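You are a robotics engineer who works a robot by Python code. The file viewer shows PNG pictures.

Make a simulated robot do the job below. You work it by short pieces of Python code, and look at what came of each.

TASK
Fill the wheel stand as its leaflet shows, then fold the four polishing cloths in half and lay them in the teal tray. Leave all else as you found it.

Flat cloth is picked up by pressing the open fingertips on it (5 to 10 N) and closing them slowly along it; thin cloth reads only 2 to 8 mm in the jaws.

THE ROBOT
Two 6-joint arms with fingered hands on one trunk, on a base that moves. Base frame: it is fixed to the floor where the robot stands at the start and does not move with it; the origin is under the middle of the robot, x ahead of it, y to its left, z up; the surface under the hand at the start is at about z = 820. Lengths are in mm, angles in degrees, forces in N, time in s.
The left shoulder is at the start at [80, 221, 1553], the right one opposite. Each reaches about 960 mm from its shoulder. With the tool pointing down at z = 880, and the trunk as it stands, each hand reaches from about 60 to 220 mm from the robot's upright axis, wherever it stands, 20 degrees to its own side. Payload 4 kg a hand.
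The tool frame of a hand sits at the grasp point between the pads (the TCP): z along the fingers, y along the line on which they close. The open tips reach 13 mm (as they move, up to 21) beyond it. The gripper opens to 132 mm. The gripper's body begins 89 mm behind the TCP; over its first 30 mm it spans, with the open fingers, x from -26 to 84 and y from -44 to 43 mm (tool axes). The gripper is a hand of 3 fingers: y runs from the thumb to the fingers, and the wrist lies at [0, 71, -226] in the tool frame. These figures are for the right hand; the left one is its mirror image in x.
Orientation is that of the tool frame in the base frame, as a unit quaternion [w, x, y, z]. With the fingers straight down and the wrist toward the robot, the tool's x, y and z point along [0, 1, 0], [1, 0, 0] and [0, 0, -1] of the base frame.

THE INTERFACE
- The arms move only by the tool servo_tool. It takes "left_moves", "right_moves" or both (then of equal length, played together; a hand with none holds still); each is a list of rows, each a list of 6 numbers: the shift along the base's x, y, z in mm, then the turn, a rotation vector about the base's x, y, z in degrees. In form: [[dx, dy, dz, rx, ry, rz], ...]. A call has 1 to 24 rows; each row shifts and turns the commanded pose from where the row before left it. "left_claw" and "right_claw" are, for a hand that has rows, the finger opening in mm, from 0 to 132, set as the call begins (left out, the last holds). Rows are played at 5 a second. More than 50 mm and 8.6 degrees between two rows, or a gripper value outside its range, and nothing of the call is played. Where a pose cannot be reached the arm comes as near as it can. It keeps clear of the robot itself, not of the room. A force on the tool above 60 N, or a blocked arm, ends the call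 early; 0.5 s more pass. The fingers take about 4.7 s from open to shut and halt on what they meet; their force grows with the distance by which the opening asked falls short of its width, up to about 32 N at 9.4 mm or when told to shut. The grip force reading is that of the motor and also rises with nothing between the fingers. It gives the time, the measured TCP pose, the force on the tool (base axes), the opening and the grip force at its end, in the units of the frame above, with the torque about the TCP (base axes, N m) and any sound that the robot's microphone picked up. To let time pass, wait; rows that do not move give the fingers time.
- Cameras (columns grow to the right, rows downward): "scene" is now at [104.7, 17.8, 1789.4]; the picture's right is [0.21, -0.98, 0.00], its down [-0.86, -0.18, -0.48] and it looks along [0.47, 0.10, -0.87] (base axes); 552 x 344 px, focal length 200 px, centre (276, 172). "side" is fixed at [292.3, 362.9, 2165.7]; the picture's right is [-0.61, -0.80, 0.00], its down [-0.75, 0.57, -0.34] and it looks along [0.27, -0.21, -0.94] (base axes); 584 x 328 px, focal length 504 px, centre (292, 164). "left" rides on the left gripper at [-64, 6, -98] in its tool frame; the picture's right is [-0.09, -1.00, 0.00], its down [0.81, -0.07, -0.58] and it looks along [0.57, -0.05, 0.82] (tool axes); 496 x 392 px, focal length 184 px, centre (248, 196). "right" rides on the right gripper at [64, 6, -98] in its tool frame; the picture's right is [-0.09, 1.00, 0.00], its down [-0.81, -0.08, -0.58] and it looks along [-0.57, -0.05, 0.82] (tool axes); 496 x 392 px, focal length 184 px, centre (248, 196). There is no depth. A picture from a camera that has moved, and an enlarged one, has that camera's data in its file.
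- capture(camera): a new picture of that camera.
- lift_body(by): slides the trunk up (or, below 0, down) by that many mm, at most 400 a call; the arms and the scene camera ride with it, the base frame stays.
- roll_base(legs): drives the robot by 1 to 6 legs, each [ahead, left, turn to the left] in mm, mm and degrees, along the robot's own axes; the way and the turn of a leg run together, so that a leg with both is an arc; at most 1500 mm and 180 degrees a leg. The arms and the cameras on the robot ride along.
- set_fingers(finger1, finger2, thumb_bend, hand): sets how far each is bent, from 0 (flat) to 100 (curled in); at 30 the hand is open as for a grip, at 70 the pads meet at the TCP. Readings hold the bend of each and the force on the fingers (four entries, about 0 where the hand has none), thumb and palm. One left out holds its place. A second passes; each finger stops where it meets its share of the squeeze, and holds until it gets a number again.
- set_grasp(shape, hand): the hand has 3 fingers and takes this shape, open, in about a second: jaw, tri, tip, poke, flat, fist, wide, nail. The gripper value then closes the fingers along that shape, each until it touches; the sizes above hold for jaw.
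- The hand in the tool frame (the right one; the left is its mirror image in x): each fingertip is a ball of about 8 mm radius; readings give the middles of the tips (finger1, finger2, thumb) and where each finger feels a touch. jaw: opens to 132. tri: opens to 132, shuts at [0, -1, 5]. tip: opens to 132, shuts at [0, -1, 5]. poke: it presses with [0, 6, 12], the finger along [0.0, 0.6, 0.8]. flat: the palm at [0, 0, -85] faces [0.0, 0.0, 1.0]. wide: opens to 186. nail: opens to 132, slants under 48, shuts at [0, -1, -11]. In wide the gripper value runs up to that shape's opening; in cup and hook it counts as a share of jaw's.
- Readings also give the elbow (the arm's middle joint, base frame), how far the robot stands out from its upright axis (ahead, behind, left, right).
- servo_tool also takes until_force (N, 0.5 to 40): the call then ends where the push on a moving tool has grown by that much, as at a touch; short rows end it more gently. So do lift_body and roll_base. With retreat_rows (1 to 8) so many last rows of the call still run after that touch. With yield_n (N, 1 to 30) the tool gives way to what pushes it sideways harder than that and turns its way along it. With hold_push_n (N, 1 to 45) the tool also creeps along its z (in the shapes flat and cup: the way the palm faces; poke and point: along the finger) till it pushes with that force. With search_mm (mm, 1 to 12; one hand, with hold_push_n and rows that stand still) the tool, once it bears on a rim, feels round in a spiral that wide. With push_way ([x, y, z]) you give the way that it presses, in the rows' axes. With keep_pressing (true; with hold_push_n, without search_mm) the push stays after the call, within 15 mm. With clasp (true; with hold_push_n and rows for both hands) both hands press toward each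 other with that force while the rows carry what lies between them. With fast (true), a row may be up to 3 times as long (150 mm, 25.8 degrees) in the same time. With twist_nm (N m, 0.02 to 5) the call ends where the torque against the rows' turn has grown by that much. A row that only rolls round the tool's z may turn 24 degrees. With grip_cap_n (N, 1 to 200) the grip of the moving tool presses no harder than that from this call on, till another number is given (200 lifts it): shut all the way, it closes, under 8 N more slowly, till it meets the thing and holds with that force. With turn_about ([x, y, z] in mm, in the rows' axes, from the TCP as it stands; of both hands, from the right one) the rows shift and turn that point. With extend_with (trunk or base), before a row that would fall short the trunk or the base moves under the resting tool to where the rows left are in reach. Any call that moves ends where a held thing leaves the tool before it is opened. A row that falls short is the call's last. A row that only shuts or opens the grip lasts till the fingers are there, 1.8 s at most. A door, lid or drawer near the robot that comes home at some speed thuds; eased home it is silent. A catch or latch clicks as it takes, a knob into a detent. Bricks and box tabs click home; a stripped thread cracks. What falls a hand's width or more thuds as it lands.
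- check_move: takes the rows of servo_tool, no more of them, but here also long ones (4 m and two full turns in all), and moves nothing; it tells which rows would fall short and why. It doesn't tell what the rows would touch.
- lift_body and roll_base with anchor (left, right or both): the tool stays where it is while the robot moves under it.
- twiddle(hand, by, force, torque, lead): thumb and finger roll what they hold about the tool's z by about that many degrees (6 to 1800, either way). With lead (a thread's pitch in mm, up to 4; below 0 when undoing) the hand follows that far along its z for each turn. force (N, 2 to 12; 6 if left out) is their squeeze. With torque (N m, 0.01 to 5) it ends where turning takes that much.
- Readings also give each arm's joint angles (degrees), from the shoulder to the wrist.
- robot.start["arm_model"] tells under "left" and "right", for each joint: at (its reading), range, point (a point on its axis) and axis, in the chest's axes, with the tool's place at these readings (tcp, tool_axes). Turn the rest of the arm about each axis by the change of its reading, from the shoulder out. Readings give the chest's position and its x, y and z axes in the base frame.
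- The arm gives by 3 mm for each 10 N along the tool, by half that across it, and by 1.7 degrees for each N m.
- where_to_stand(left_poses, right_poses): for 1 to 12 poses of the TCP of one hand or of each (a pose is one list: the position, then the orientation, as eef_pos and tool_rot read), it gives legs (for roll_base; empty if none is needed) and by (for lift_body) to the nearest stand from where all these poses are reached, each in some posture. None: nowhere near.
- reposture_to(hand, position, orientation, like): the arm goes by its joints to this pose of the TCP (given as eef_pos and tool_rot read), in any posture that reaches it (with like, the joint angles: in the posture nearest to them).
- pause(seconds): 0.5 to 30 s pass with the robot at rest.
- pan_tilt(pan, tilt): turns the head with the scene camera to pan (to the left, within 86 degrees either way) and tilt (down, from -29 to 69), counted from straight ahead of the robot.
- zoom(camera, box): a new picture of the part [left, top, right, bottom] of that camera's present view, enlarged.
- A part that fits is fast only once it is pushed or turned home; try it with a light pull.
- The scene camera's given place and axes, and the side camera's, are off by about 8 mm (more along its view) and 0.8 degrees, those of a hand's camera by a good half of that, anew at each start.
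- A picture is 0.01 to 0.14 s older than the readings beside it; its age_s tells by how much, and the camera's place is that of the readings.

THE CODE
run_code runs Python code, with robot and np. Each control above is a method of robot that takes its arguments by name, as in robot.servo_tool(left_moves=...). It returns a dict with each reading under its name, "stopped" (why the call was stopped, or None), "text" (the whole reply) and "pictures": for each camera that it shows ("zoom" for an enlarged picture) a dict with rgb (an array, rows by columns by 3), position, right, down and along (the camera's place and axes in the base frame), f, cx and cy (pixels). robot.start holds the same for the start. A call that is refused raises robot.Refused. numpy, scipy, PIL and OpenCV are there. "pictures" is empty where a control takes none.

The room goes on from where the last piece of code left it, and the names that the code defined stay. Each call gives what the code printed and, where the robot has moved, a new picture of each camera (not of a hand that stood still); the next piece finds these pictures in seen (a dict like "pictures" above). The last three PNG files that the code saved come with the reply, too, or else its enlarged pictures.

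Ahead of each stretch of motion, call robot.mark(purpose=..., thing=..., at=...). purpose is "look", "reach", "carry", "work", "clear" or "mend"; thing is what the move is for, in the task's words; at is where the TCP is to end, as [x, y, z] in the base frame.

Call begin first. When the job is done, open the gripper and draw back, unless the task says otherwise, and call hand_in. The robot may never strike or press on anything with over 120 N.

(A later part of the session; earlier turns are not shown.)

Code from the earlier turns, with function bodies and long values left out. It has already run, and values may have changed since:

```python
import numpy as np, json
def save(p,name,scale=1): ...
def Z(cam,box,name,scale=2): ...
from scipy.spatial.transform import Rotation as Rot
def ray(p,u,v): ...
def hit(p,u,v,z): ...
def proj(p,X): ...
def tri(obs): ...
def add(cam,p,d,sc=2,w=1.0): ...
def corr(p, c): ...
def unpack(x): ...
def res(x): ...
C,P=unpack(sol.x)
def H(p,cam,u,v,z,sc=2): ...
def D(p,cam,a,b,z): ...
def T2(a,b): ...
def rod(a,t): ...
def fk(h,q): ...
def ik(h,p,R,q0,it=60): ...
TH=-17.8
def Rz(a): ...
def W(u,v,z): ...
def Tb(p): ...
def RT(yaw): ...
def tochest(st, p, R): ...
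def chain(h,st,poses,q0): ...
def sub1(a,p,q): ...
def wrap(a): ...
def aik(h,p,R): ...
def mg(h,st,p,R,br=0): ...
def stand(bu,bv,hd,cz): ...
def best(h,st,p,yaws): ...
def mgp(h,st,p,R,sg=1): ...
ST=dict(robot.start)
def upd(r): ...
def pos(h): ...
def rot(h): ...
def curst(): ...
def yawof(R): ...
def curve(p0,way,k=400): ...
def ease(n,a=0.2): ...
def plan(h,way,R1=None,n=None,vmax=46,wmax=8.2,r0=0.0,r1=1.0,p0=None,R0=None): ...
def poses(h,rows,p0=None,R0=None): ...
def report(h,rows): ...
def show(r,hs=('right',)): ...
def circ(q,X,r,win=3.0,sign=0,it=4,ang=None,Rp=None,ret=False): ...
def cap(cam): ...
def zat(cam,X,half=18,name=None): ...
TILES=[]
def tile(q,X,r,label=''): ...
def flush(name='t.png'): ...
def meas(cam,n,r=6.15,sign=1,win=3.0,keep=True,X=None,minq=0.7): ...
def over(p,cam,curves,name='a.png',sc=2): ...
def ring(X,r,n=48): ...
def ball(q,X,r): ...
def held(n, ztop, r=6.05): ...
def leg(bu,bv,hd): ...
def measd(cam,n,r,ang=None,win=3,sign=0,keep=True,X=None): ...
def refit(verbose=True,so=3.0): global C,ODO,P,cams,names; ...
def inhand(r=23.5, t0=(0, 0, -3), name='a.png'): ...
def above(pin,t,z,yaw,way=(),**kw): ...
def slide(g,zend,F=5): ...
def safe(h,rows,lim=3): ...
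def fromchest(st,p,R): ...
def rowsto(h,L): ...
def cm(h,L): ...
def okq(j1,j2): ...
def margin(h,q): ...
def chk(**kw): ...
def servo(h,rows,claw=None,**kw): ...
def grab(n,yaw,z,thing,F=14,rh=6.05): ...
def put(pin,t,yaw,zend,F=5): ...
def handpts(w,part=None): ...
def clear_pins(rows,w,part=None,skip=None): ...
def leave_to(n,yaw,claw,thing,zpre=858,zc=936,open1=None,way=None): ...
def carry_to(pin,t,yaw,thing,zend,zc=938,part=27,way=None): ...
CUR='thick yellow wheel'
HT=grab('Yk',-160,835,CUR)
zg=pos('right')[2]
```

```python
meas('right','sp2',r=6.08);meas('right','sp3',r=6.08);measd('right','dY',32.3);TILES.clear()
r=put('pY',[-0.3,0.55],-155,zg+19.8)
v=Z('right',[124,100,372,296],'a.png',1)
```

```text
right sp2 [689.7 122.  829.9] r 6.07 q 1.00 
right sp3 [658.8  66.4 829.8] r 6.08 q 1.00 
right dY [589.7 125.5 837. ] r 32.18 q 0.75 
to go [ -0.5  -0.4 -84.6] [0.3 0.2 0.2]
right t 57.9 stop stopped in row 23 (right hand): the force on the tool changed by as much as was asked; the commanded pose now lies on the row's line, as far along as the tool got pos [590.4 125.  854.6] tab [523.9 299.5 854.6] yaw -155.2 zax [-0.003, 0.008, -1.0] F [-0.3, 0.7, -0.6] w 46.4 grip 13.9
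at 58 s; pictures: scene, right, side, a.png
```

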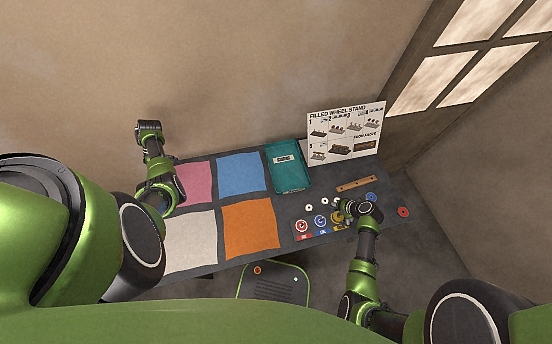

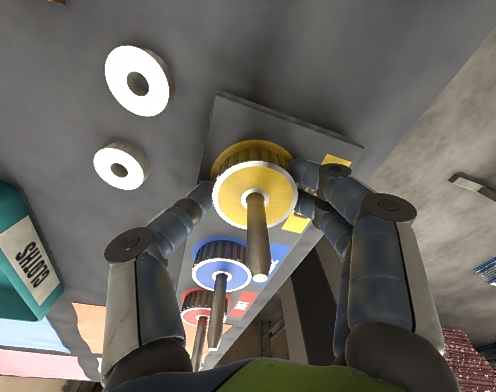

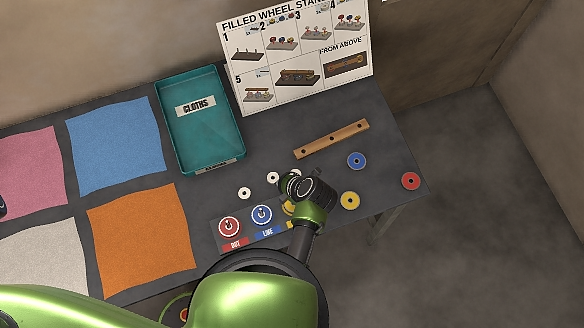

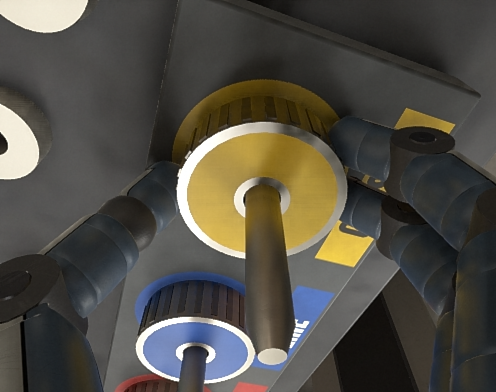

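```python
def toolhit(p,cam,u,v,x,h='right'):
    q=corr(p,C.get(cam,np.zeros(6)));R=rot(h);o=R.T@(q['position']-pos(h));d=R.T@ray(q,u,v);return o+d*(x-o[0])/d[0]
p=cap('right')
print('w46',toolhit(p,'right',333,169,21),toolhit(p,'right',389,203,22),toolhit(p,'right',127,241,11))
print('w68',toolhit(p,'right',354,170,21),toolhit(p,'right',405,208,22),toolhit(p,'right',115,248,11))
print('w132',toolhit(p,'right',387,169,21),toolhit(p,'right',410,208,22),toolhit(p,'right',121,247,11))
for k in ('k1','k2','k3','k4'): print(k,Tb(P[k]))
```

```text
w46 [21.  43.4 -9.6] [ 22.   52.2 -41.8] [ 11.  -57.  -42.4]
w68 [ 21.   52.9 -12.4] [ 22.   55.8 -45.3] [ 11.  -60.3 -46. ]
w132 [ 21.   68.5 -14.1] [ 22.   57.4 -45.5] [ 11.  -57.8 -45.7]
k1 [556.2 532.1 837.1]
k2 [563.6 253.9 836.1]
k3 [464.7 251.5 835.3]
k4 [457.9 529.6 837.3]
at 58 s; pictures: none, as the robot has not moved
```

```python
def handpts(w,part=None):
    o=[];y=w/2+8
    yb=np.interp(w,[0,46,68,132],[25,43.5,53,69]);zb=np.interp(w,[0,46,68,132],[-4,-9.6,-12.4,-14]);yc=np.interp(w,[0,46,68,132],[46,54,58,58]);zc=np.interp(w,[0,46,68],[-34,-42,-45])
    for x,s in ((12,1),(-12,1),(0,-1)):
        a=np.array([x,s*y,4.5]);b=np.array([x,s*yb,zb]);c=np.array([x,s*yc,zc]);d=np.array([x,s*33,-88])
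        for u,v,r0,r1 in ((a,b,8.3,10.5),(b,c,10.5,13),(c,d,13,14)):
            for f in np.linspace(0,1,5): o.append(np.r_[u+(v-u)*f,r0+(r1-r0)*f])
    for x in (-20,0,30,60,80): o.append([x,0,-108,20])
    if part:
        for a in np.linspace(0,6.28,16):
            for rr in (part,part/2): o.append([rr*np.cos(a),rr*np.sin(a),17,0])
    return np.array(o,float)
def sdcyl(X,c,r,zt): return np.hypot(np.maximum(0,np.linalg.norm(X[:,:2]-c[:2],axis=1)-r),np.maximum(0,X[:,2]-zt))
def sdbox(X,c,ang,hu,hv,zt):
    Y=(X-c)@Rz(ang);return np.sqrt(np.maximum(0,np.abs(Y[:,0])-hu)**2+np.maximum(0,np.abs(Y[:,1])-hv)**2+np.maximum(0,X[:,2]-zt)**2)
LOOSE=['sp1','sp2','sp3','Rn','Bn','Yn','bar'];TOP={'pR':857,'pB':857,'pY':857}
angS=np.degrees(np.arctan2(*(P['pR']-P['pY'])[1::-1]))-90;angB=np.degrees(np.arctan2(*(P['h1']-P['h3'])[1::-1]))-90
print(angS-TH,angB-TH)
def room(p,R,w,skip=()):
    hp=handpts(w);X=p+hp[:,:3]@R.T;d={}
    d['plate']=sdbox(X,(P['k1']+P['k2']+P['k3']+P['k4'])/4,angS,50,140,837.2)
    for n in TOP:
        if n in skip: continue
        d[n]=np.minimum(sdcyl(X,P[n],5.5,911),sdcyl(X,P[n],27,TOP[n]))
    for n in LOOSE:
        if n in skip: continue
        d[n]=sdbox(X,P['h2'],angB,15.5,117,831.6) if n=='bar' else sdcyl(X,P[n],17 if n[0]=='s' else 27,830)
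    d['tray']=sdbox(X,W(860,466,0),TH,152,92,860)
    d={k:(v-hp[:,3]).min() for k,v in d.items()};k=min(d,key=d.get);return round(d[k],1),k
for n in ('sp1','sp2','sp3','Yn','Bn','Rn'):
    print(n,[(y,)+room(np.array([*P[n][:2],831.5]),RT(y),44 if n[0]=='s' else 66,(n,))+(round(min(mgp('right',curst(),[*P[n][:2],z],RT(y)) for z in (831,900,940))),) for y in (range(-90,-171,-10) if n[0]=='s' else range(-140,-221,-15))])
```

```text
1.4579601406467937 6.783137760889762
sp1 [(-90, np.float64(19.1), 'plate', 13), (-100, np.float64(12.0), 'plate', 19), (-110, np.float64(5.6), 'plate', 25), (-120, np.float64(0.1), 'plate', 24), (-130, np.float64(-4.1), 'plate', 23), (-140, np.float64(-6.5), 'plate', 22), (-150, np.float64(-7.9), 'plate', 23), (-160, np.float64(-8.7), 'plate', 25), (-170, np.float64(-8.3), 'plate', 14)]
sp2 [(-90, np.float64(-0.5), 'sp3', 8), (-100, np.float64(2.0), 'sp3', 13), (-110, np.float64(-0.1), 'sp3', 19), (-120, np.float64(-0.8), 'sp3', 25), (-130, np.float64(0.7), 'sp3', 30), (-140, np.float64(4.7), 'sp3', 28), (-150, np.float64(3.9), 'plate', 26), (-160, np.float64(2.9), 'plate', 25), (-170, np.float64(3.2), 'plate', 24)]
sp3 [(-90, np.float64(1.7), 'sp2', 4), (-100, np.float64(0.3), 'sp2', 9), (-110, np.float64(1.2), 'sp2', 15), (-120, np.float64(4.2), 'sp2', 20), (-130, np.float64(3.7), 'plate', 27), (-140, np.float64(-3.3), 'plate', 31), (-150, np.float64(-7.2), 'plate', 29), (-160, np.float64(-8.1), 'plate', 28), (-170, np.float64(-7.6), 'plate', 26)]
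Yn [(-140, np.float64(61.6), 'plate', 18), (-155, np.float64(63.5), 'Bn', 27), (-170, np.float64(50.8), 'Bn', 26), (-185, np.float64(40.2), 'Bn', 23), (-200, np.float64(33.5), 'Bn', 21), (-215, np.float64(32.3), 'Bn', 10)]
Bn [(-140, np.float64(25.4), 'bar', -5), (-155, np.float64(19.9), 'bar', 28), (-170, np.float64(17.6), 'bar', 38), (-185, np.float64(18.5), 'bar', 41), (-200, np.float64(22.7), 'bar', 26), (-215, np.float64(29.9), 'bar', 5)]
Rn [(-140, np.float64(74.1), 'Bn', -44), (-155, np.float64(79.6), 'Bn', -30), (-170, np.float64(89.1), 'Bn', -16), (-185, np.float64(101.2), 'Bn', -3), (-200, np.float64(114.5), 'Bn', 28), (-215, np.float64(111.7), 'Yn', 29)]
at 58 s; pictures: none, as the robot has not moved
```

```python
def leave_to(n,yaw,claw,thing,zpre=856,zc=934,open1=None,way=None,T=None):
    p=pos('right');t=np.array([*(P[n] if T is None else T)[:2],zpre]);open1=open1 or claw
    d=t-p;d[2]=0;L=np.linalg.norm(d);d/=L
    if way is None:
        way=[[*p[:2],zc-12],np.r_[(p+d*min(30,L*.4))[:2],zc+2]]
        if L>160: way+=[np.r_[(p+d*max(L*0.55,110))[:2],zc-3]]
        way+=[np.r_[(t-d*3)[:2],zpre+(25 if L>160 else 50)]]
    up=(zc-12-p[2]);tot=up+L+(zc-zpre)*0.6
    pre=np.zeros((0,6)) if open1<=claw else np.array([[0,0,6,0,0,0],[0,0,12,0,0,0.]])
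    p0=p+pre[:,:3].sum(0);up-=pre[:,2].sum()
    rows=plan('right',list(way)+[t],RT(yaw),r0=min(0.5,up/tot),r1=0.92,vmax=32,p0=p0)
    allr=np.vstack([pre,rows]);safe('right',allr);chk(right=allr)
    assert min(clear_pins(allr,claw),clear_pins(allr,open1))>2
    robot.mark(purpose='clear',thing=CUR,at=[*p[:2].tolist(),zc])
    servo('right',np.vstack([np.zeros((1+(len(pre)>0),6)),pre]),claw=open1)
    robot.mark(purpose='reach',thing=thing,at=[*t[:2].tolist(),832])
    r=servo('right',rows,claw=claw);assert np.linalg.norm(pos('right')-t)<4
    cap('right');return r
r=leave_to('sp2',-145,44,'spacer for the blue pin',open1=66)
meas('right','sp2',r=6.08);meas('right','sp3',r=6.08);flush()
```

```text
right 10 rows, min margin 16 end q [  1.    4.   75.2  38.7 -62.9 106.8]
pin clearance 10.3
pin clearance 10.0
right t 60.1 stop None pos [589.9 126.  872.4] tab [523.1 300.3 872.4] yaw -155.2 zax [-0.003, 0.008, -1.0] F [0.1, 0.0, -0.6] w 65.7 grip 0.2
right t 62.2 stop None pos [689.7 123.2 855.7] tab [619.  328.1 855.7] yaw -144.7 zax [0.002, -0.007, -1.0] F [0.1, -0.4, 0.3] w 43.7 grip 0.1
right sp2 [689.7 121.7 829.9] r 6.07 q 1.00 
right sp3 [658.9  66.3 829.8] r 6.08 q 1.00
at 62 s; pictures: scene, right, side, t.png
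```

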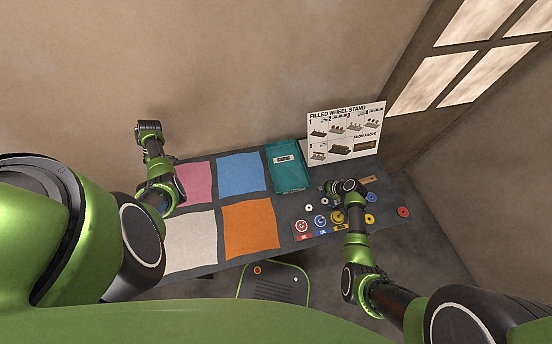

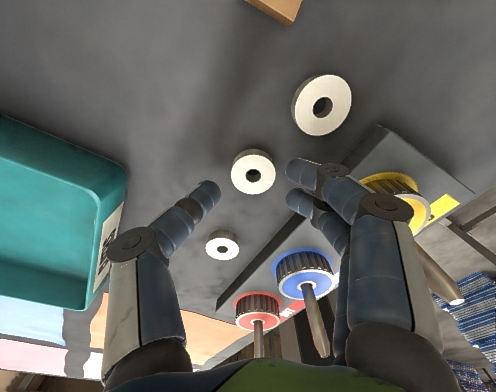

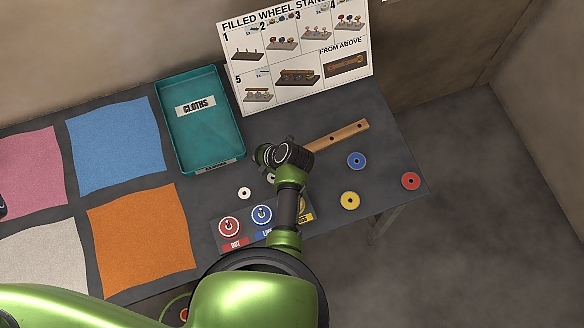

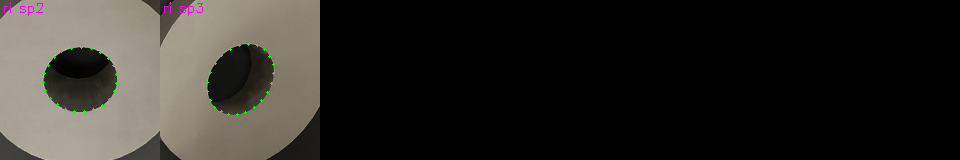

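```python
CUR='spacer for the blue pin'
HT=grab('sp2',-145,832.0,CUR,F=10,rh=6.08);zg=pos('right')[2];TILES.clear()
v=Z('right',[174,130,322,260],'a.png',1)
```

```text
right sp2 [689.7 121.7 829.9] r 6.07 q 1.00 
right t 63.3 stop None pos [689.5 121.3 834.8] tab [619.4 326.3 834.8] yaw -145.2 zax [-0.003, 0.002, -1.0] F [-1.2, 0.9, 6.0] w 43.9 grip 0.0
right t 65.2 stop None pos [689.7 120.6 834.2] tab [619.8 325.7 834.2] yaw -145.1 zax [-0.003, 0.002, -1.0] F [-0.9, -0.7, 4.8] w 28.0 grip 9.8
[4.5, 8.0, 0.0, 0.0, 9.2, 0.0] [[12.3, 21.7, 5.3], [-12.6, 25.4, 4.5], [0.5, -17.7, 2.9]]
right sp2 [689.3 121.3 829.9] r 6.67 q 0.36 REJ
Traceback (most recent call last):
  File "code45", line 3, in <module>
    HT=grab('sp2',-145,832.0,CUR,F=10,rh=6.08);zg=pos('right')[2];TILES.clear()
  File "code35", line 12, in grab
    return held(n,P[n][2],rh)
  File "code21", line 5, in held
    t=rot('right').T@(Y-pos('right'));print('in tool',np.round(t,2).tolist());return t
                      ~^~~~~~~~~~~~~
TypeError: unsupported operand type(s) for -: 'NoneType' and 'float'
at 65 s; pictures: scene, right, side, 302_zoom.png, 306_zoom.png
```

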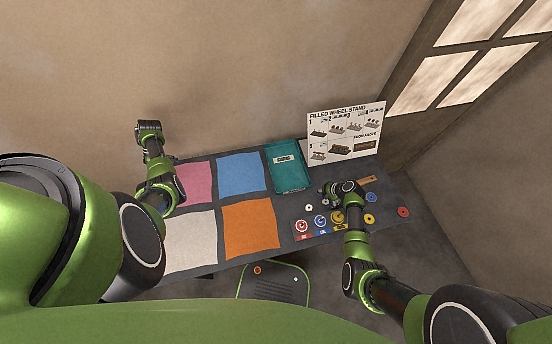

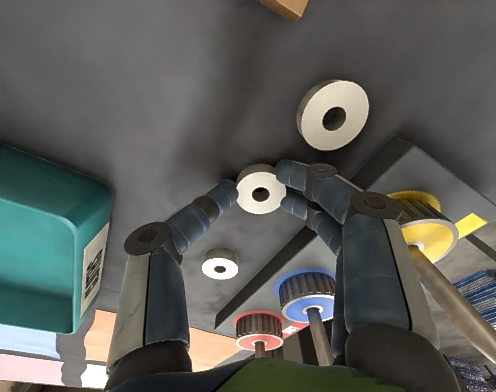

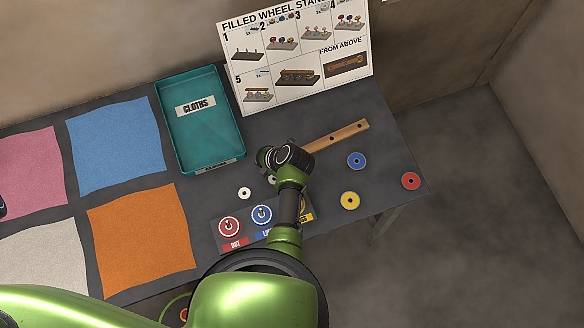

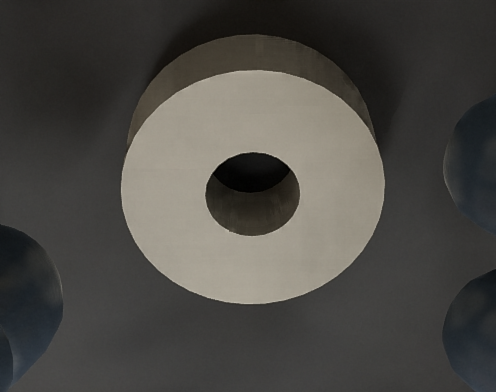

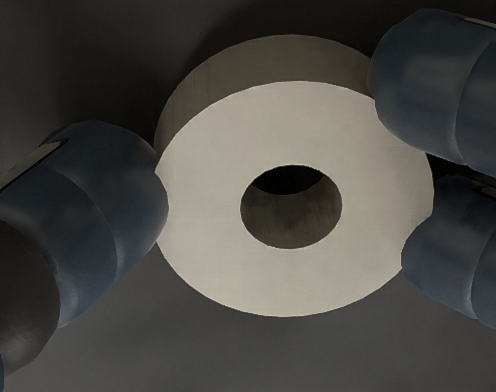

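```python
print(ST['text'])
for t in ST.get('right_touch',[]):
    if t is not None: print(t,Tb(pos('right')+rot('right')@np.array(t)))
v=Z('right',[200,130,360,260],'a.png',2)
cap('scene');zat('scene',pos('right'),60,'b.png');cap('side');zat('side',pos('right'),60,'c.png');
```

```text
time_s: 65.2
left_eef_pos: [1146.7, 732.8, 958.8]
left_tool_rot: [0.0, 0.914, 0.405, -0.001]
left_contact_force: [0.7, -0.4, 0.2]
left_mean force: [0.63, -0.29, 0.29]
left_wrist_torque: [0.06, 0.09, -0.01]
left_width: 131.9
left_finger_force: 0.0
left_shape: jaw
left_bend: [30.0, 30.0, 30.0]
left_finger forces: [0.0, 0.0, 0.0, 0.0, 0.0, 0.0]
left_fingertips: [[-12.3, 73.9, 5.8], [11.5, 73.9, 5.1], [0.1, -75.1, 4.3]]
left_joint angles: [40.8, 32.3, 0.0, 52.2, -27.4, -114.3, -45.6]
left_elbow: [860.0, 694.0, 1257.0]
right_eef_pos: [689.7, 120.6, 834.2]
right_tool_rot: [0.0, 0.804, -0.594, -0.002]
right_contact_force: [-0.9, -0.7, 4.8]
right_mean force: [-2.41, -0.01, 6.61]
right_wrist_torque: [0.04, 0.13, 0.03]
right_width: 28.0
right_finger_force: 9.8
right_shape: jaw
right_bend: [61.0, 60.0, 63.0]
right_finger forces: [4.5, 8.0, 0.0, 0.0, 9.2, 0.0]
right_fingertips: [[12.3, 21.7, 5.3], [-12.6, 25.4, 4.5], [0.5, -17.7, 2.9]]
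right_touch: [[8.3, 18.0, 6.2], [-9.1, 21.9, 9.0], [-0.9, -12.9, 4.4]]
right_joint angles: [1.2, 5.8, 0.0, 69.5, 40.3, -60.0, 103.7]
right_elbow: [387.0, 320.0, 1184.0]
right joints allow a turn about the tool's z of: [40.0, -300.0]
trunk travel left (down, up): [-806.0, 34.0]
robot x, y, heading: [418.7, 589.0, -41.9]
stands out: [590.0, 290.0, 650.0, 290.0]
chest position: [423.8, 588.6, 1553.1]
chest axes: [[0.7414, -0.671, -0.0019], [0.671, 0.7414, -0.001], [0.0021, -0.0005, 1.0]]
head pan, tilt: [12.1, 60.8]
[8.3, 18.0, 6.2] [609.8 308.6 828. ]
[-9.1, 21.9, 9.0] [596.6 320.6 825.3]
[-0.9, -12.9, 4.4] [629.9 333.8 829.8]
at 65 s; pictures: a.png, b.png, c.png
```

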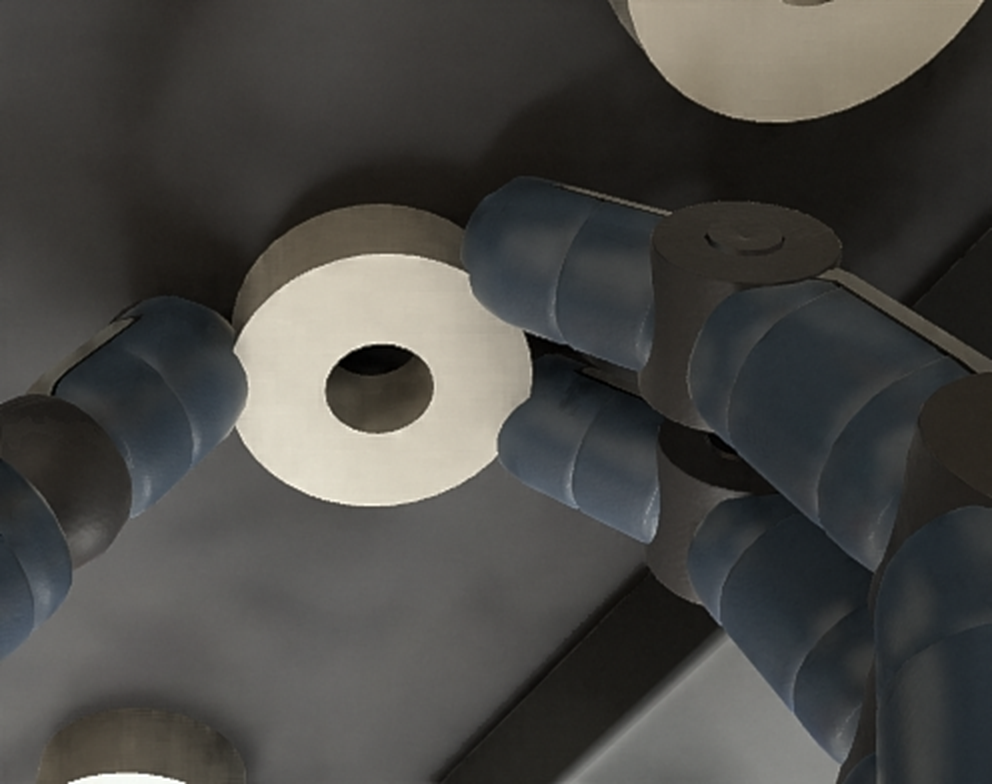

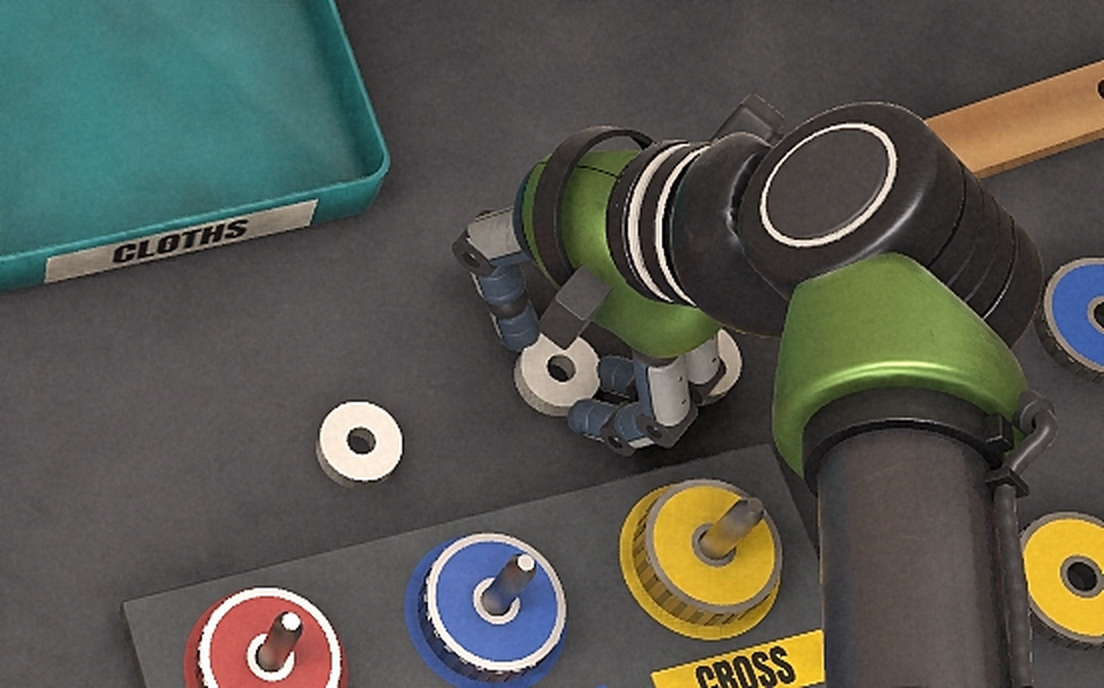

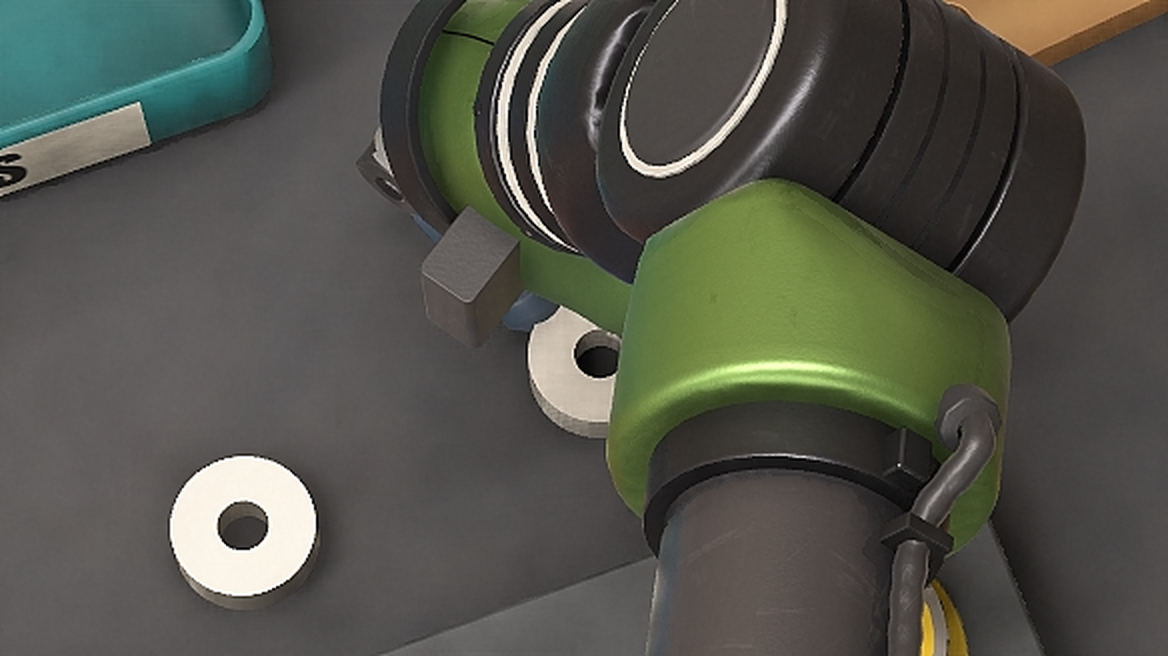

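```python
def held(n,ztop,r=6.05):
    cap('right');p,R=pos('right'),rot('right')
    ft=np.array(ST['right_fingertips'])[:,:2];A=2*(ft[1:]-ft[0]);c=np.linalg.solve(A,(ft[1:]**2).sum(1)-(ft[0]**2).sum())
    X=p+R@np.r_[c,0];X[2]=ztop
    Y=meas('right',n,r=r,keep=False,X=X,win=3.5)
    t=R.T@(Y-p);print('in tool',np.round(t,2).tolist(),'tips circle',c);return t
HT=held('sp2',829.9,6.08);zg=pos('right')[2]
robot.mark(purpose='carry',thing=CUR,at=[*P['pB'][:2].tolist(),874])
r=servo('right',[[0,0,4,0,0,0],[0,0,8,0,0,0],[0,0,12,0,0,0]]);print(ST['right_finger forces'],ST['right_fingertips'],ST.get('right_touch'))
cap('right');t,rr=inhand(r=17,t0=HT);flush()
v=Z('right',[200,130,360,260],'a.png',2)
```

```text
right sp2 [684.7 120.9 829.9] r 6.11 q 1.00 
in tool [-1.72, 4.69, 4.32] tips circle [-2.9  4.8]
right t 66.4 stop None pos [689.2 121.  855.9] tab [619.2 325.9 855.9] yaw -145.2 zax [-0.001, 0.006, -1.0] F [-0.1, -0.3, -0.5] w 27.7 grip 7.1
[3.0, 3.4, 0.0, 0.1, 6.2, 0.1] [[12.3, 23.2, 5.5], [-11.8, 26.5, 4.6], [1.0, -19.4, 3.5]] [[7.1, 17.4, 4.7], [-10.8, 21.3, 5.4], [-1.2, -11.6, 3.3]]
hole [-1.44, 4.96, 4.32] r 6.062 q 1.00 ring [-1.49, 4.87, 4.32] r 16.970 q 0.76
at 66 s; pictures: scene, right, side, t.png, a.png
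```

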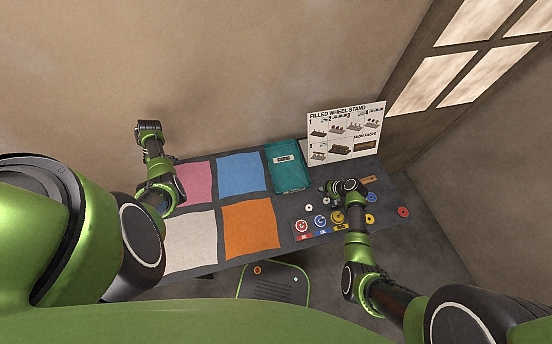

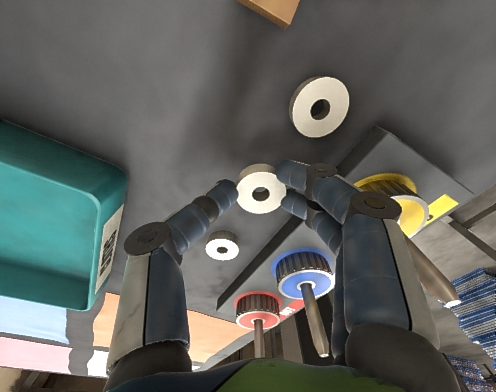

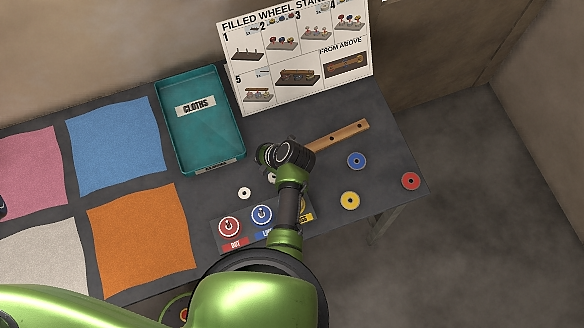

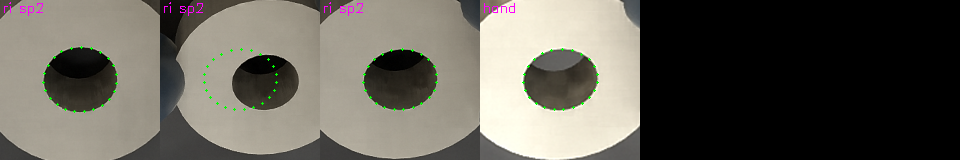

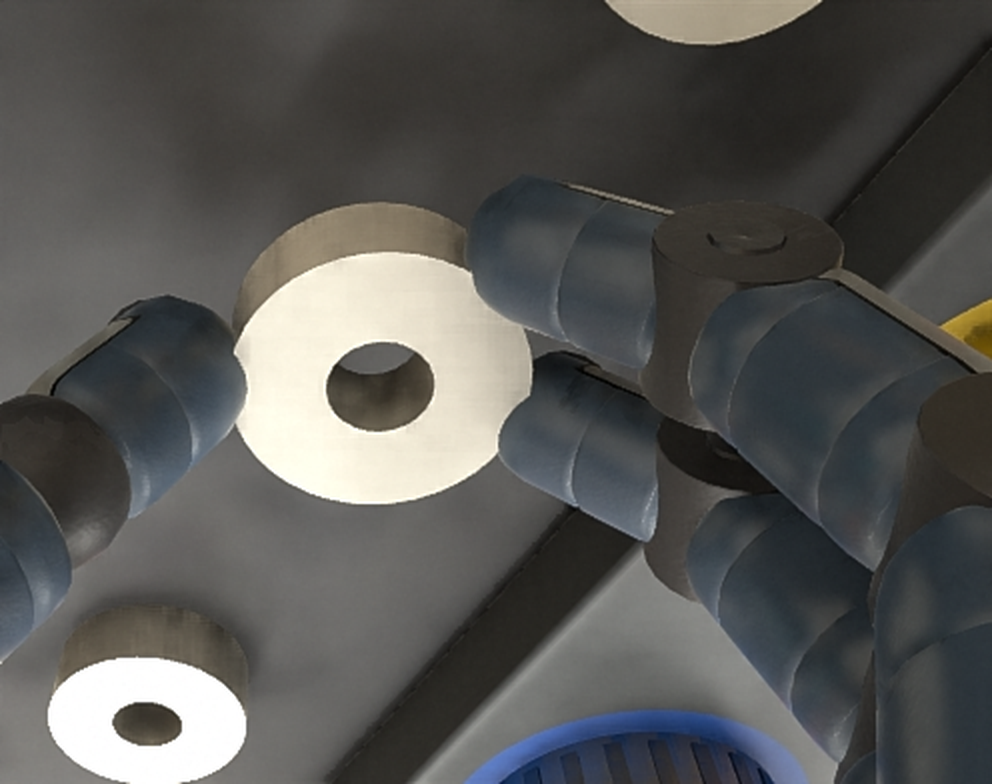

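```python
p=pos('right');gp=Tb(P['pB'])
r=carry_to('pB',t,-150,CUR,874,zc=936,part=17,way=[W(612,331,895),W(580,352,932)])
t,rr=inhand(r=17,t0=t);print(ST['right_finger forces']);flush()
```

```text
right 6 rows, min margin 14 end q [ -3.8 -16.  108.8  32.1 -68.2 124.2]
pin clearance 8.1
right t 68.3 stop None pos [621.7 214.  936.3] tab [526.5 393.8 936.3] yaw -149.7 zax [0.0, -0.003, -1.0] F [0.2, -0.1, -0.5] w 27.9 grip 7.4
hole [-1.58, 4.22, 4.32] r 6.047 q 1.00 ring [-1.6, 4.15, 4.32] r 16.913 q 0.62
[3.1, 3.3, 0.1, 0.0, 6.1, 0.1]
at 68 s; pictures: scene, right, side, t.png
```

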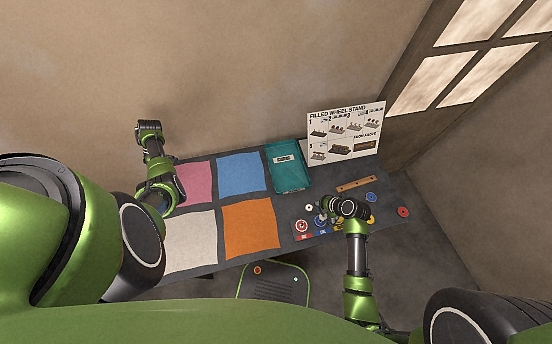

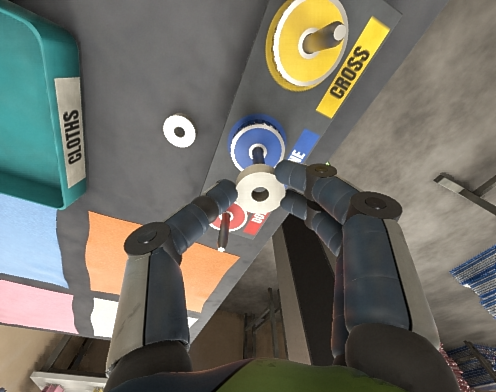

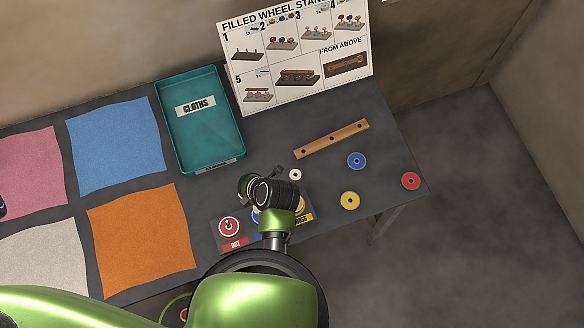

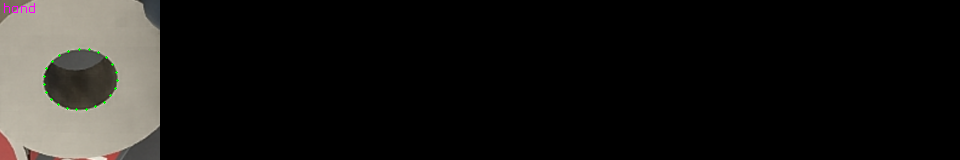

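```python
meas('right','pY',r=3.0,sign=-1,win=2,keep=False);meas('right','pR',r=3.0,sign=-1,win=2,keep=False);TILES.clear()
r=put('pB',t,-150,874.3,F=4)
v=Z('right',[124,100,372,296],'a.png',1)
```

```text
right pY [590.2 125.6 910.7] r 2.98 q 0.88 
right pR [641.8 301.8 910.7] r 3.03 q 1.00 
to go [ -1.5  -0.6 -62. ] [ 0.2  0.  -0.3]
right t 72.7 stop stopped in row 19 (right hand): the force on the tool changed by as much as was asked; the commanded pose now lies on the row's line, as far along as the tool got pos [619.9 213.3 874.5] tab [525.  392.6 874.5] yaw -150.2 zax [-0.001, -0.002, -1.0] F [-0.8, -0.1, 1.5] w 27.3 grip 9.4
at 73 s; pictures: scene, right, side, a.png
```

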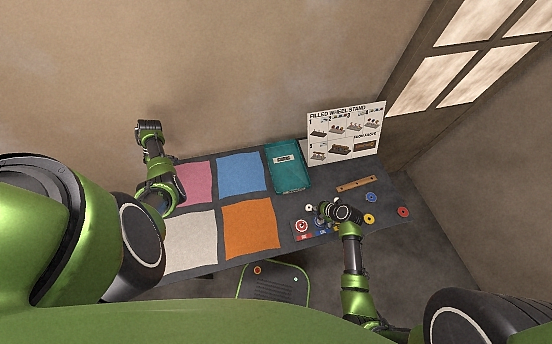

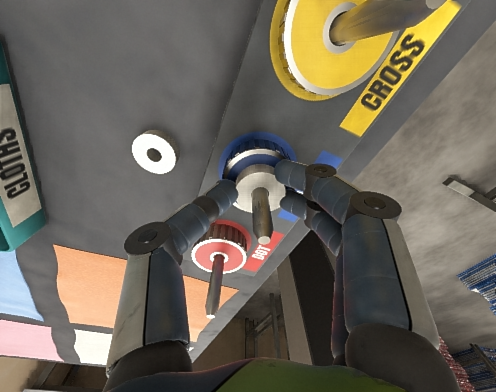

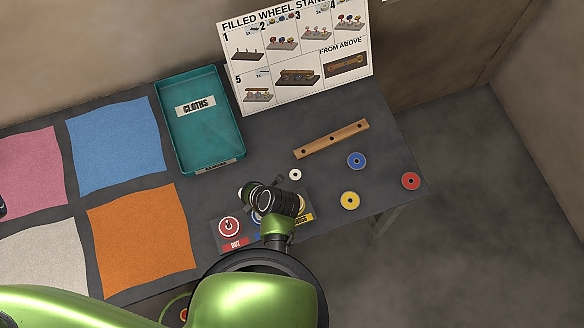

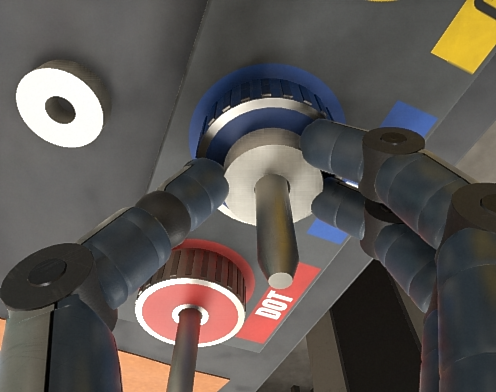

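```python
r=leave_to('sp1',-108,44,'spacer for the red pin',open1=44)
meas('right','sp1',r=6.08);TILES.clear()
CUR='spacer for the red pin'
HT=grab('sp1',-108,833.8,CUR,F=10,rh=6.08);zg=pos('right')[2];TILES.clear();print(ST.get('right_touch'))
v=Z('right',[174,130,322,260],'a.png',1)
```

```text
right 10 rows, min margin 15 end q [ -8.7   3.4  76.   40.6 -80.3  85.2]
pin clearance 10.0
pin clearance 10.0
right t 74.3 stop None pos [619.9 213.3 874.7] tab [525.  392.6 874.7] yaw -150.2 zax [-0.001, -0.004, -1.0] F [-0.1, -0.3, 2.1] w 44.9 grip 0.1
right t 76.8 stop None pos [700.7 213.5 856.2] tab [601.9 417.5 856.2] yaw -107.9 zax [-0.004, 0.006, -1.0] F [0.2, -0.2, 0.5] w 44.7 grip 0.0
right sp1 [701.2 212.5 829.8] r 6.07 q 1.00 
right sp1 [701.2 212.5 829.8] r 6.07 q 1.00 
right t 77.7 stop None pos [700.7 212.4 834.7] tab [602.2 416.4 834.7] yaw -107.9 zax [0.0, -0.0, -1.0] F [-1.0, -0.4, 2.3] w 44.8 grip 0.1
right t 79.4 stop None pos [701.1 212.1 834.4] tab [602.7 416.3 834.4] yaw -107.9 zax [-0.001, -0.002, -1.0] F [-1.1, -1.3, 3.1] w 28.9 grip 10.3
[3.0, 8.0, 0.1, 0.0, 7.5, 0.0] [[12.2, 22.1, 4.4], [-11.4, 22.9, 4.6], [0.9, -20.5, 3.4]]
right sp1 [698.7 209.3 829.8] r 6.11 q 1.00 
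in tool [-0.33, 3.72, 4.56] tips circle [-0.3  2.6]
[[7.7, 17.0, 3.6], [-10.0, 18.8, 8.8], [0.2, -13.0, 2.6]]
at 79 s; pictures: scene, right, side, a.png
```

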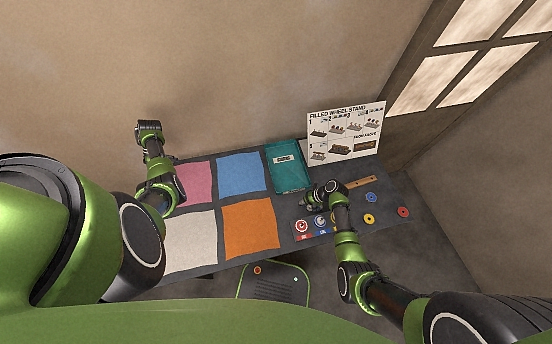

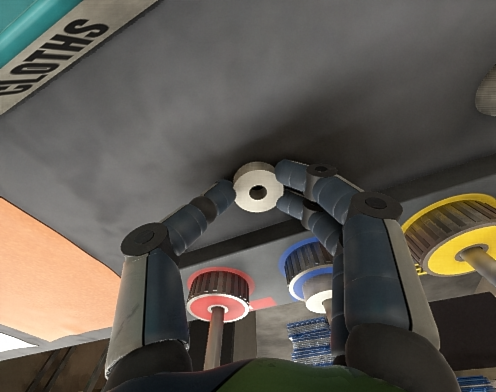

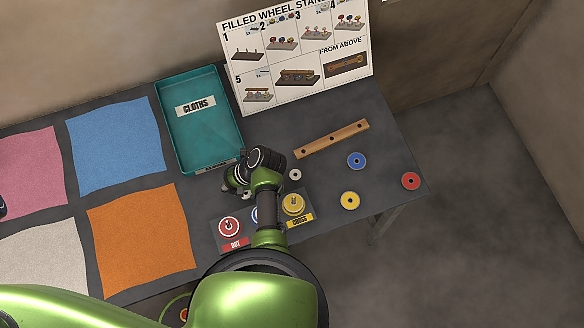

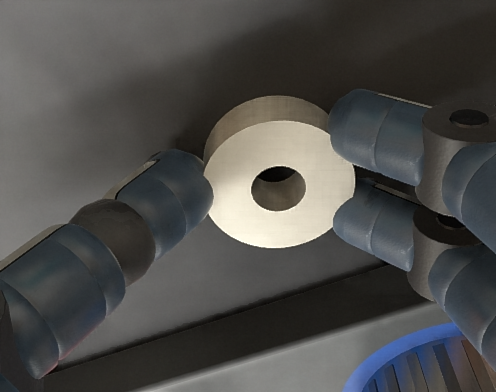

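```python
p=pos('right')
r=carry_to('pR',HT,-128,CUR,874,zc=936,part=17,way=[p+[0,0,22],W(596,422,895),W(570,442,932)])
t,rr=inhand(r=17,t0=HT);print(ST['right_finger forces']);flush()
assert abs(rr-16.95)<0.35 and np.linalg.norm(t-HT)<2
r=put('pR',t,-128,874.4,F=4)
v=Z('right',[124,100,372,296],'a.png',1)
```

```text
right 6 rows, min margin 22 end q [-19.4 -16.5 109.1  34.5 -71.7 118.4]
pin clearance 8.1
right t 81.2 stop None pos [645.9 304.1 935. ] tab [522. 487. 935.] yaw -128.1 zax [0.005, -0.003, -1.0] F [0.2, -1.0, 0.2] w 27.9 grip 10.1
hole [0.02, 2.61, 4.56] r 6.076 q 1.00 ring [-0.02, 2.58, 4.56] r 16.977 q 0.78
[2.6, 5.5, 0.0, 0.0, 8.0, 0.0]
to go [ -2.2  -0.2 -60.6] [0.2 0.3 0.1]
right t 85.4 stop stopped in row 19 (right hand): the force on the tool changed by as much as was asked; the commanded pose now lies on the row's line, as far along as the tool got pos [643.1 304.1 874.4] tab [519.4 486.1 874.4] yaw -128.1 zax [-0.003, 0.006, -1.0] F [-0.4, 0.1, 2.2] w 27.8 grip 9.6
at 85 s; pictures: scene, right, side, t.png, a.png
```

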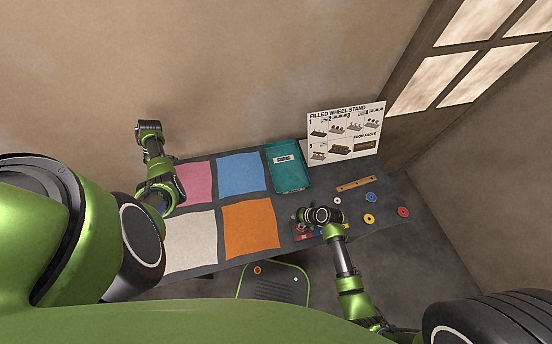

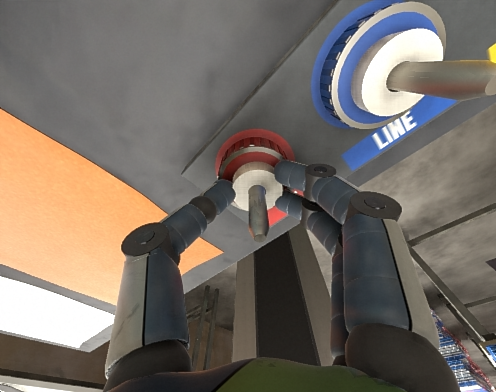

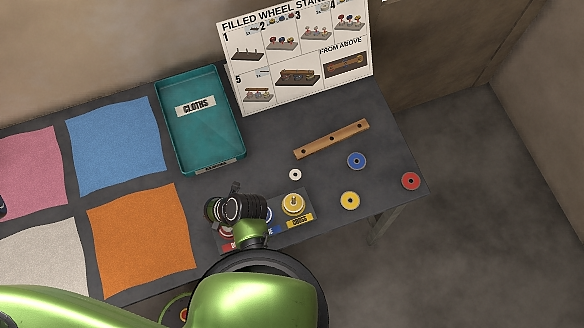

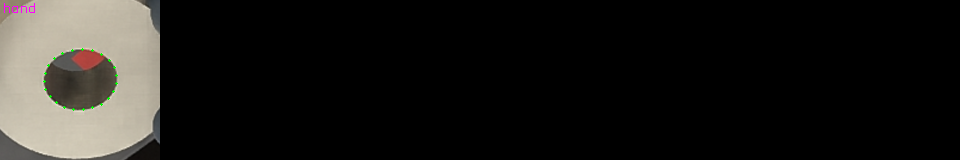

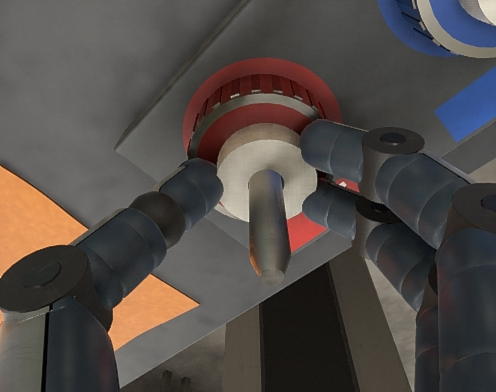

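```python
LOOSE=['sp3','Rn','Bn','Yn','bar']
print([(y,room(np.array([*P['sp3'][:2],834]),RT(y),44,('sp3',))) for y in (-115,-120,-125,-130)])
r=leave_to('sp3',-120,44,'spacer for the yellow pin',open1=44,way=[np.r_[pos('right')[:2],922],W(535,468,937),W(590,350,932),W(606,270,895)])
CUR='spacer for the yellow pin'
HT=grab('sp3',-120,834.0,CUR,F=10,rh=6.08);zg=pos('right')[2];TILES.clear();print(ST.get('right_touch'))
v=Z('right',[174,130,322,260],'a.png',1)
```

```text
[(-115, (np.float64(13.5), 'plate')), (-120, (np.float64(10.4), 'plate')), (-125, (np.float64(7.1), 'plate')), (-130, (np.float64(3.9), 'plate'))]
right 13 rows, min margin 19 end q [ 10.2  12.6  64.2  40.1 -82.8  78.3]
pin clearance 15.1
pin clearance 15.1
right t 86.8 stop None pos [643.2 304.4 874.2] tab [519.4 486.5 874.2] yaw -128.1 zax [-0.003, 0.004, -1.0] F [0.2, 0.3, 0.0] w 45.5 grip 0.0
right t 89.9 stop None pos [658.9  67.2 856. ] tab [606.8 265.4 856. ] yaw -119.8 zax [0.007, -0.005, -1.0] F [0.0, 0.4, 0.2] w 45.0 grip 0.0
right sp3 [659.2  65.7 829.8] r 6.07 q 1.00 
right t 90.9 stop None pos [658.9  65.6 834.4] tab [607.3 263.9 834.4] yaw -119.8 zax [0.0, -0.0, -1.0] F [0.6, 0.4, 1.6] w 45.2 grip 0.0
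right t 92.8 stop None pos [658.4  65.5 834.5] tab [606.9 263.6 834.5] yaw -119.8 zax [-0.004, -0.0, -1.0] F [-0.1, 0.0, 2.3] w 27.9 grip 10.4
[3.4, 6.3, 0.1, 0.0, 8.3, 0.0] [[12.0, 20.0, 5.3], [-12.3, 21.4, 5.1], [0.1, -22.1, 3.1]]
right sp3 [656.8  65.1 829.8] r 6.11 q 1.00 
in tool [-0.77, 1.45, 4.66] tips circle [-1.3  1. ]
[[7.4, 15.1, 5.2], [-10.5, 17.2, 6.7], [0.6, -15.7, 4.5]]
at 93 s; pictures: scene, right, side, a.png
```

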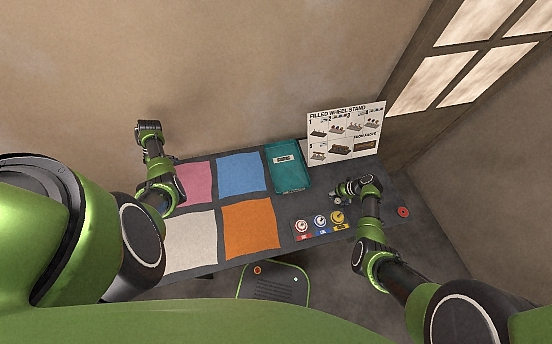

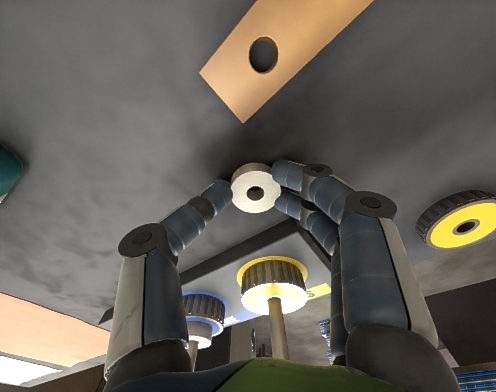

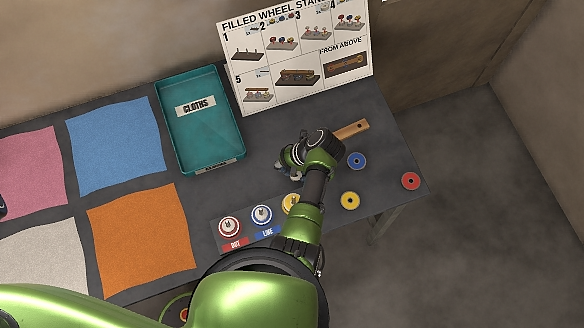

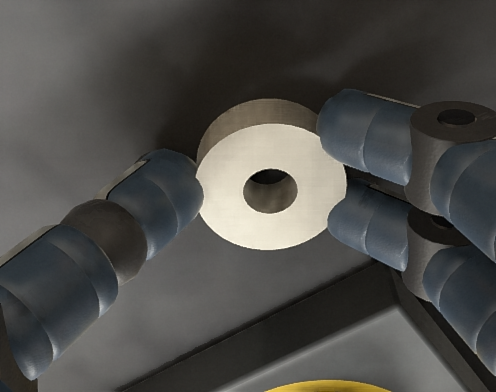

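```python
p=pos('right')
r=carry_to('pY',HT,-138,CUR,874,zc=936,part=17,way=[p+[0,0,22],W(602,266,895),W(574,279,932)])
t,rr=inhand(r=17,t0=HT);print(ST['right_finger forces']);flush()
assert abs(rr-16.95)<0.35 and np.linalg.norm(t-HT)<2
r=put('pY',t,-138,874.4,F=4)
v=Z('right',[124,100,372,296],'a.png',1)
```

```text
right 6 rows, min margin 18 end q [ 12.7  -7.2 101.   39.1 -85.9 101. ]
pin clearance 8.0
right t 94.6 stop None pos [592.5 125.2 935.8] tab [525.9 300.3 935.8] yaw -138.1 zax [0.003, 0.001, -1.0] F [0.4, 0.6, -0.4] w 28.4 grip 10.1
hole [-0.83, 0.97, 4.66] r 6.066 q 1.00 ring [-0.83, 0.92, 4.66] r 16.930 q 0.74
[4.0, 5.0, 0.0, 0.0, 9.3, 0.1]
to go [ -1.5   0.2 -61.4] [-0.   0.2  0.1]
right t 99.1 stop stopped in row 19 (right hand): the force on the tool changed by as much as was asked; the commanded pose now lies on the row's line, as far along as the tool got pos [591.  125.4 874.3] tab [524.4 300.1 874.3] yaw -138.0 zax [0.0, -0.0, -1.0] F [-0.6, 0.7, 2.0] w 28.5 grip 9.7
at 99 s; pictures: scene, right, side, t.png, a.png
```

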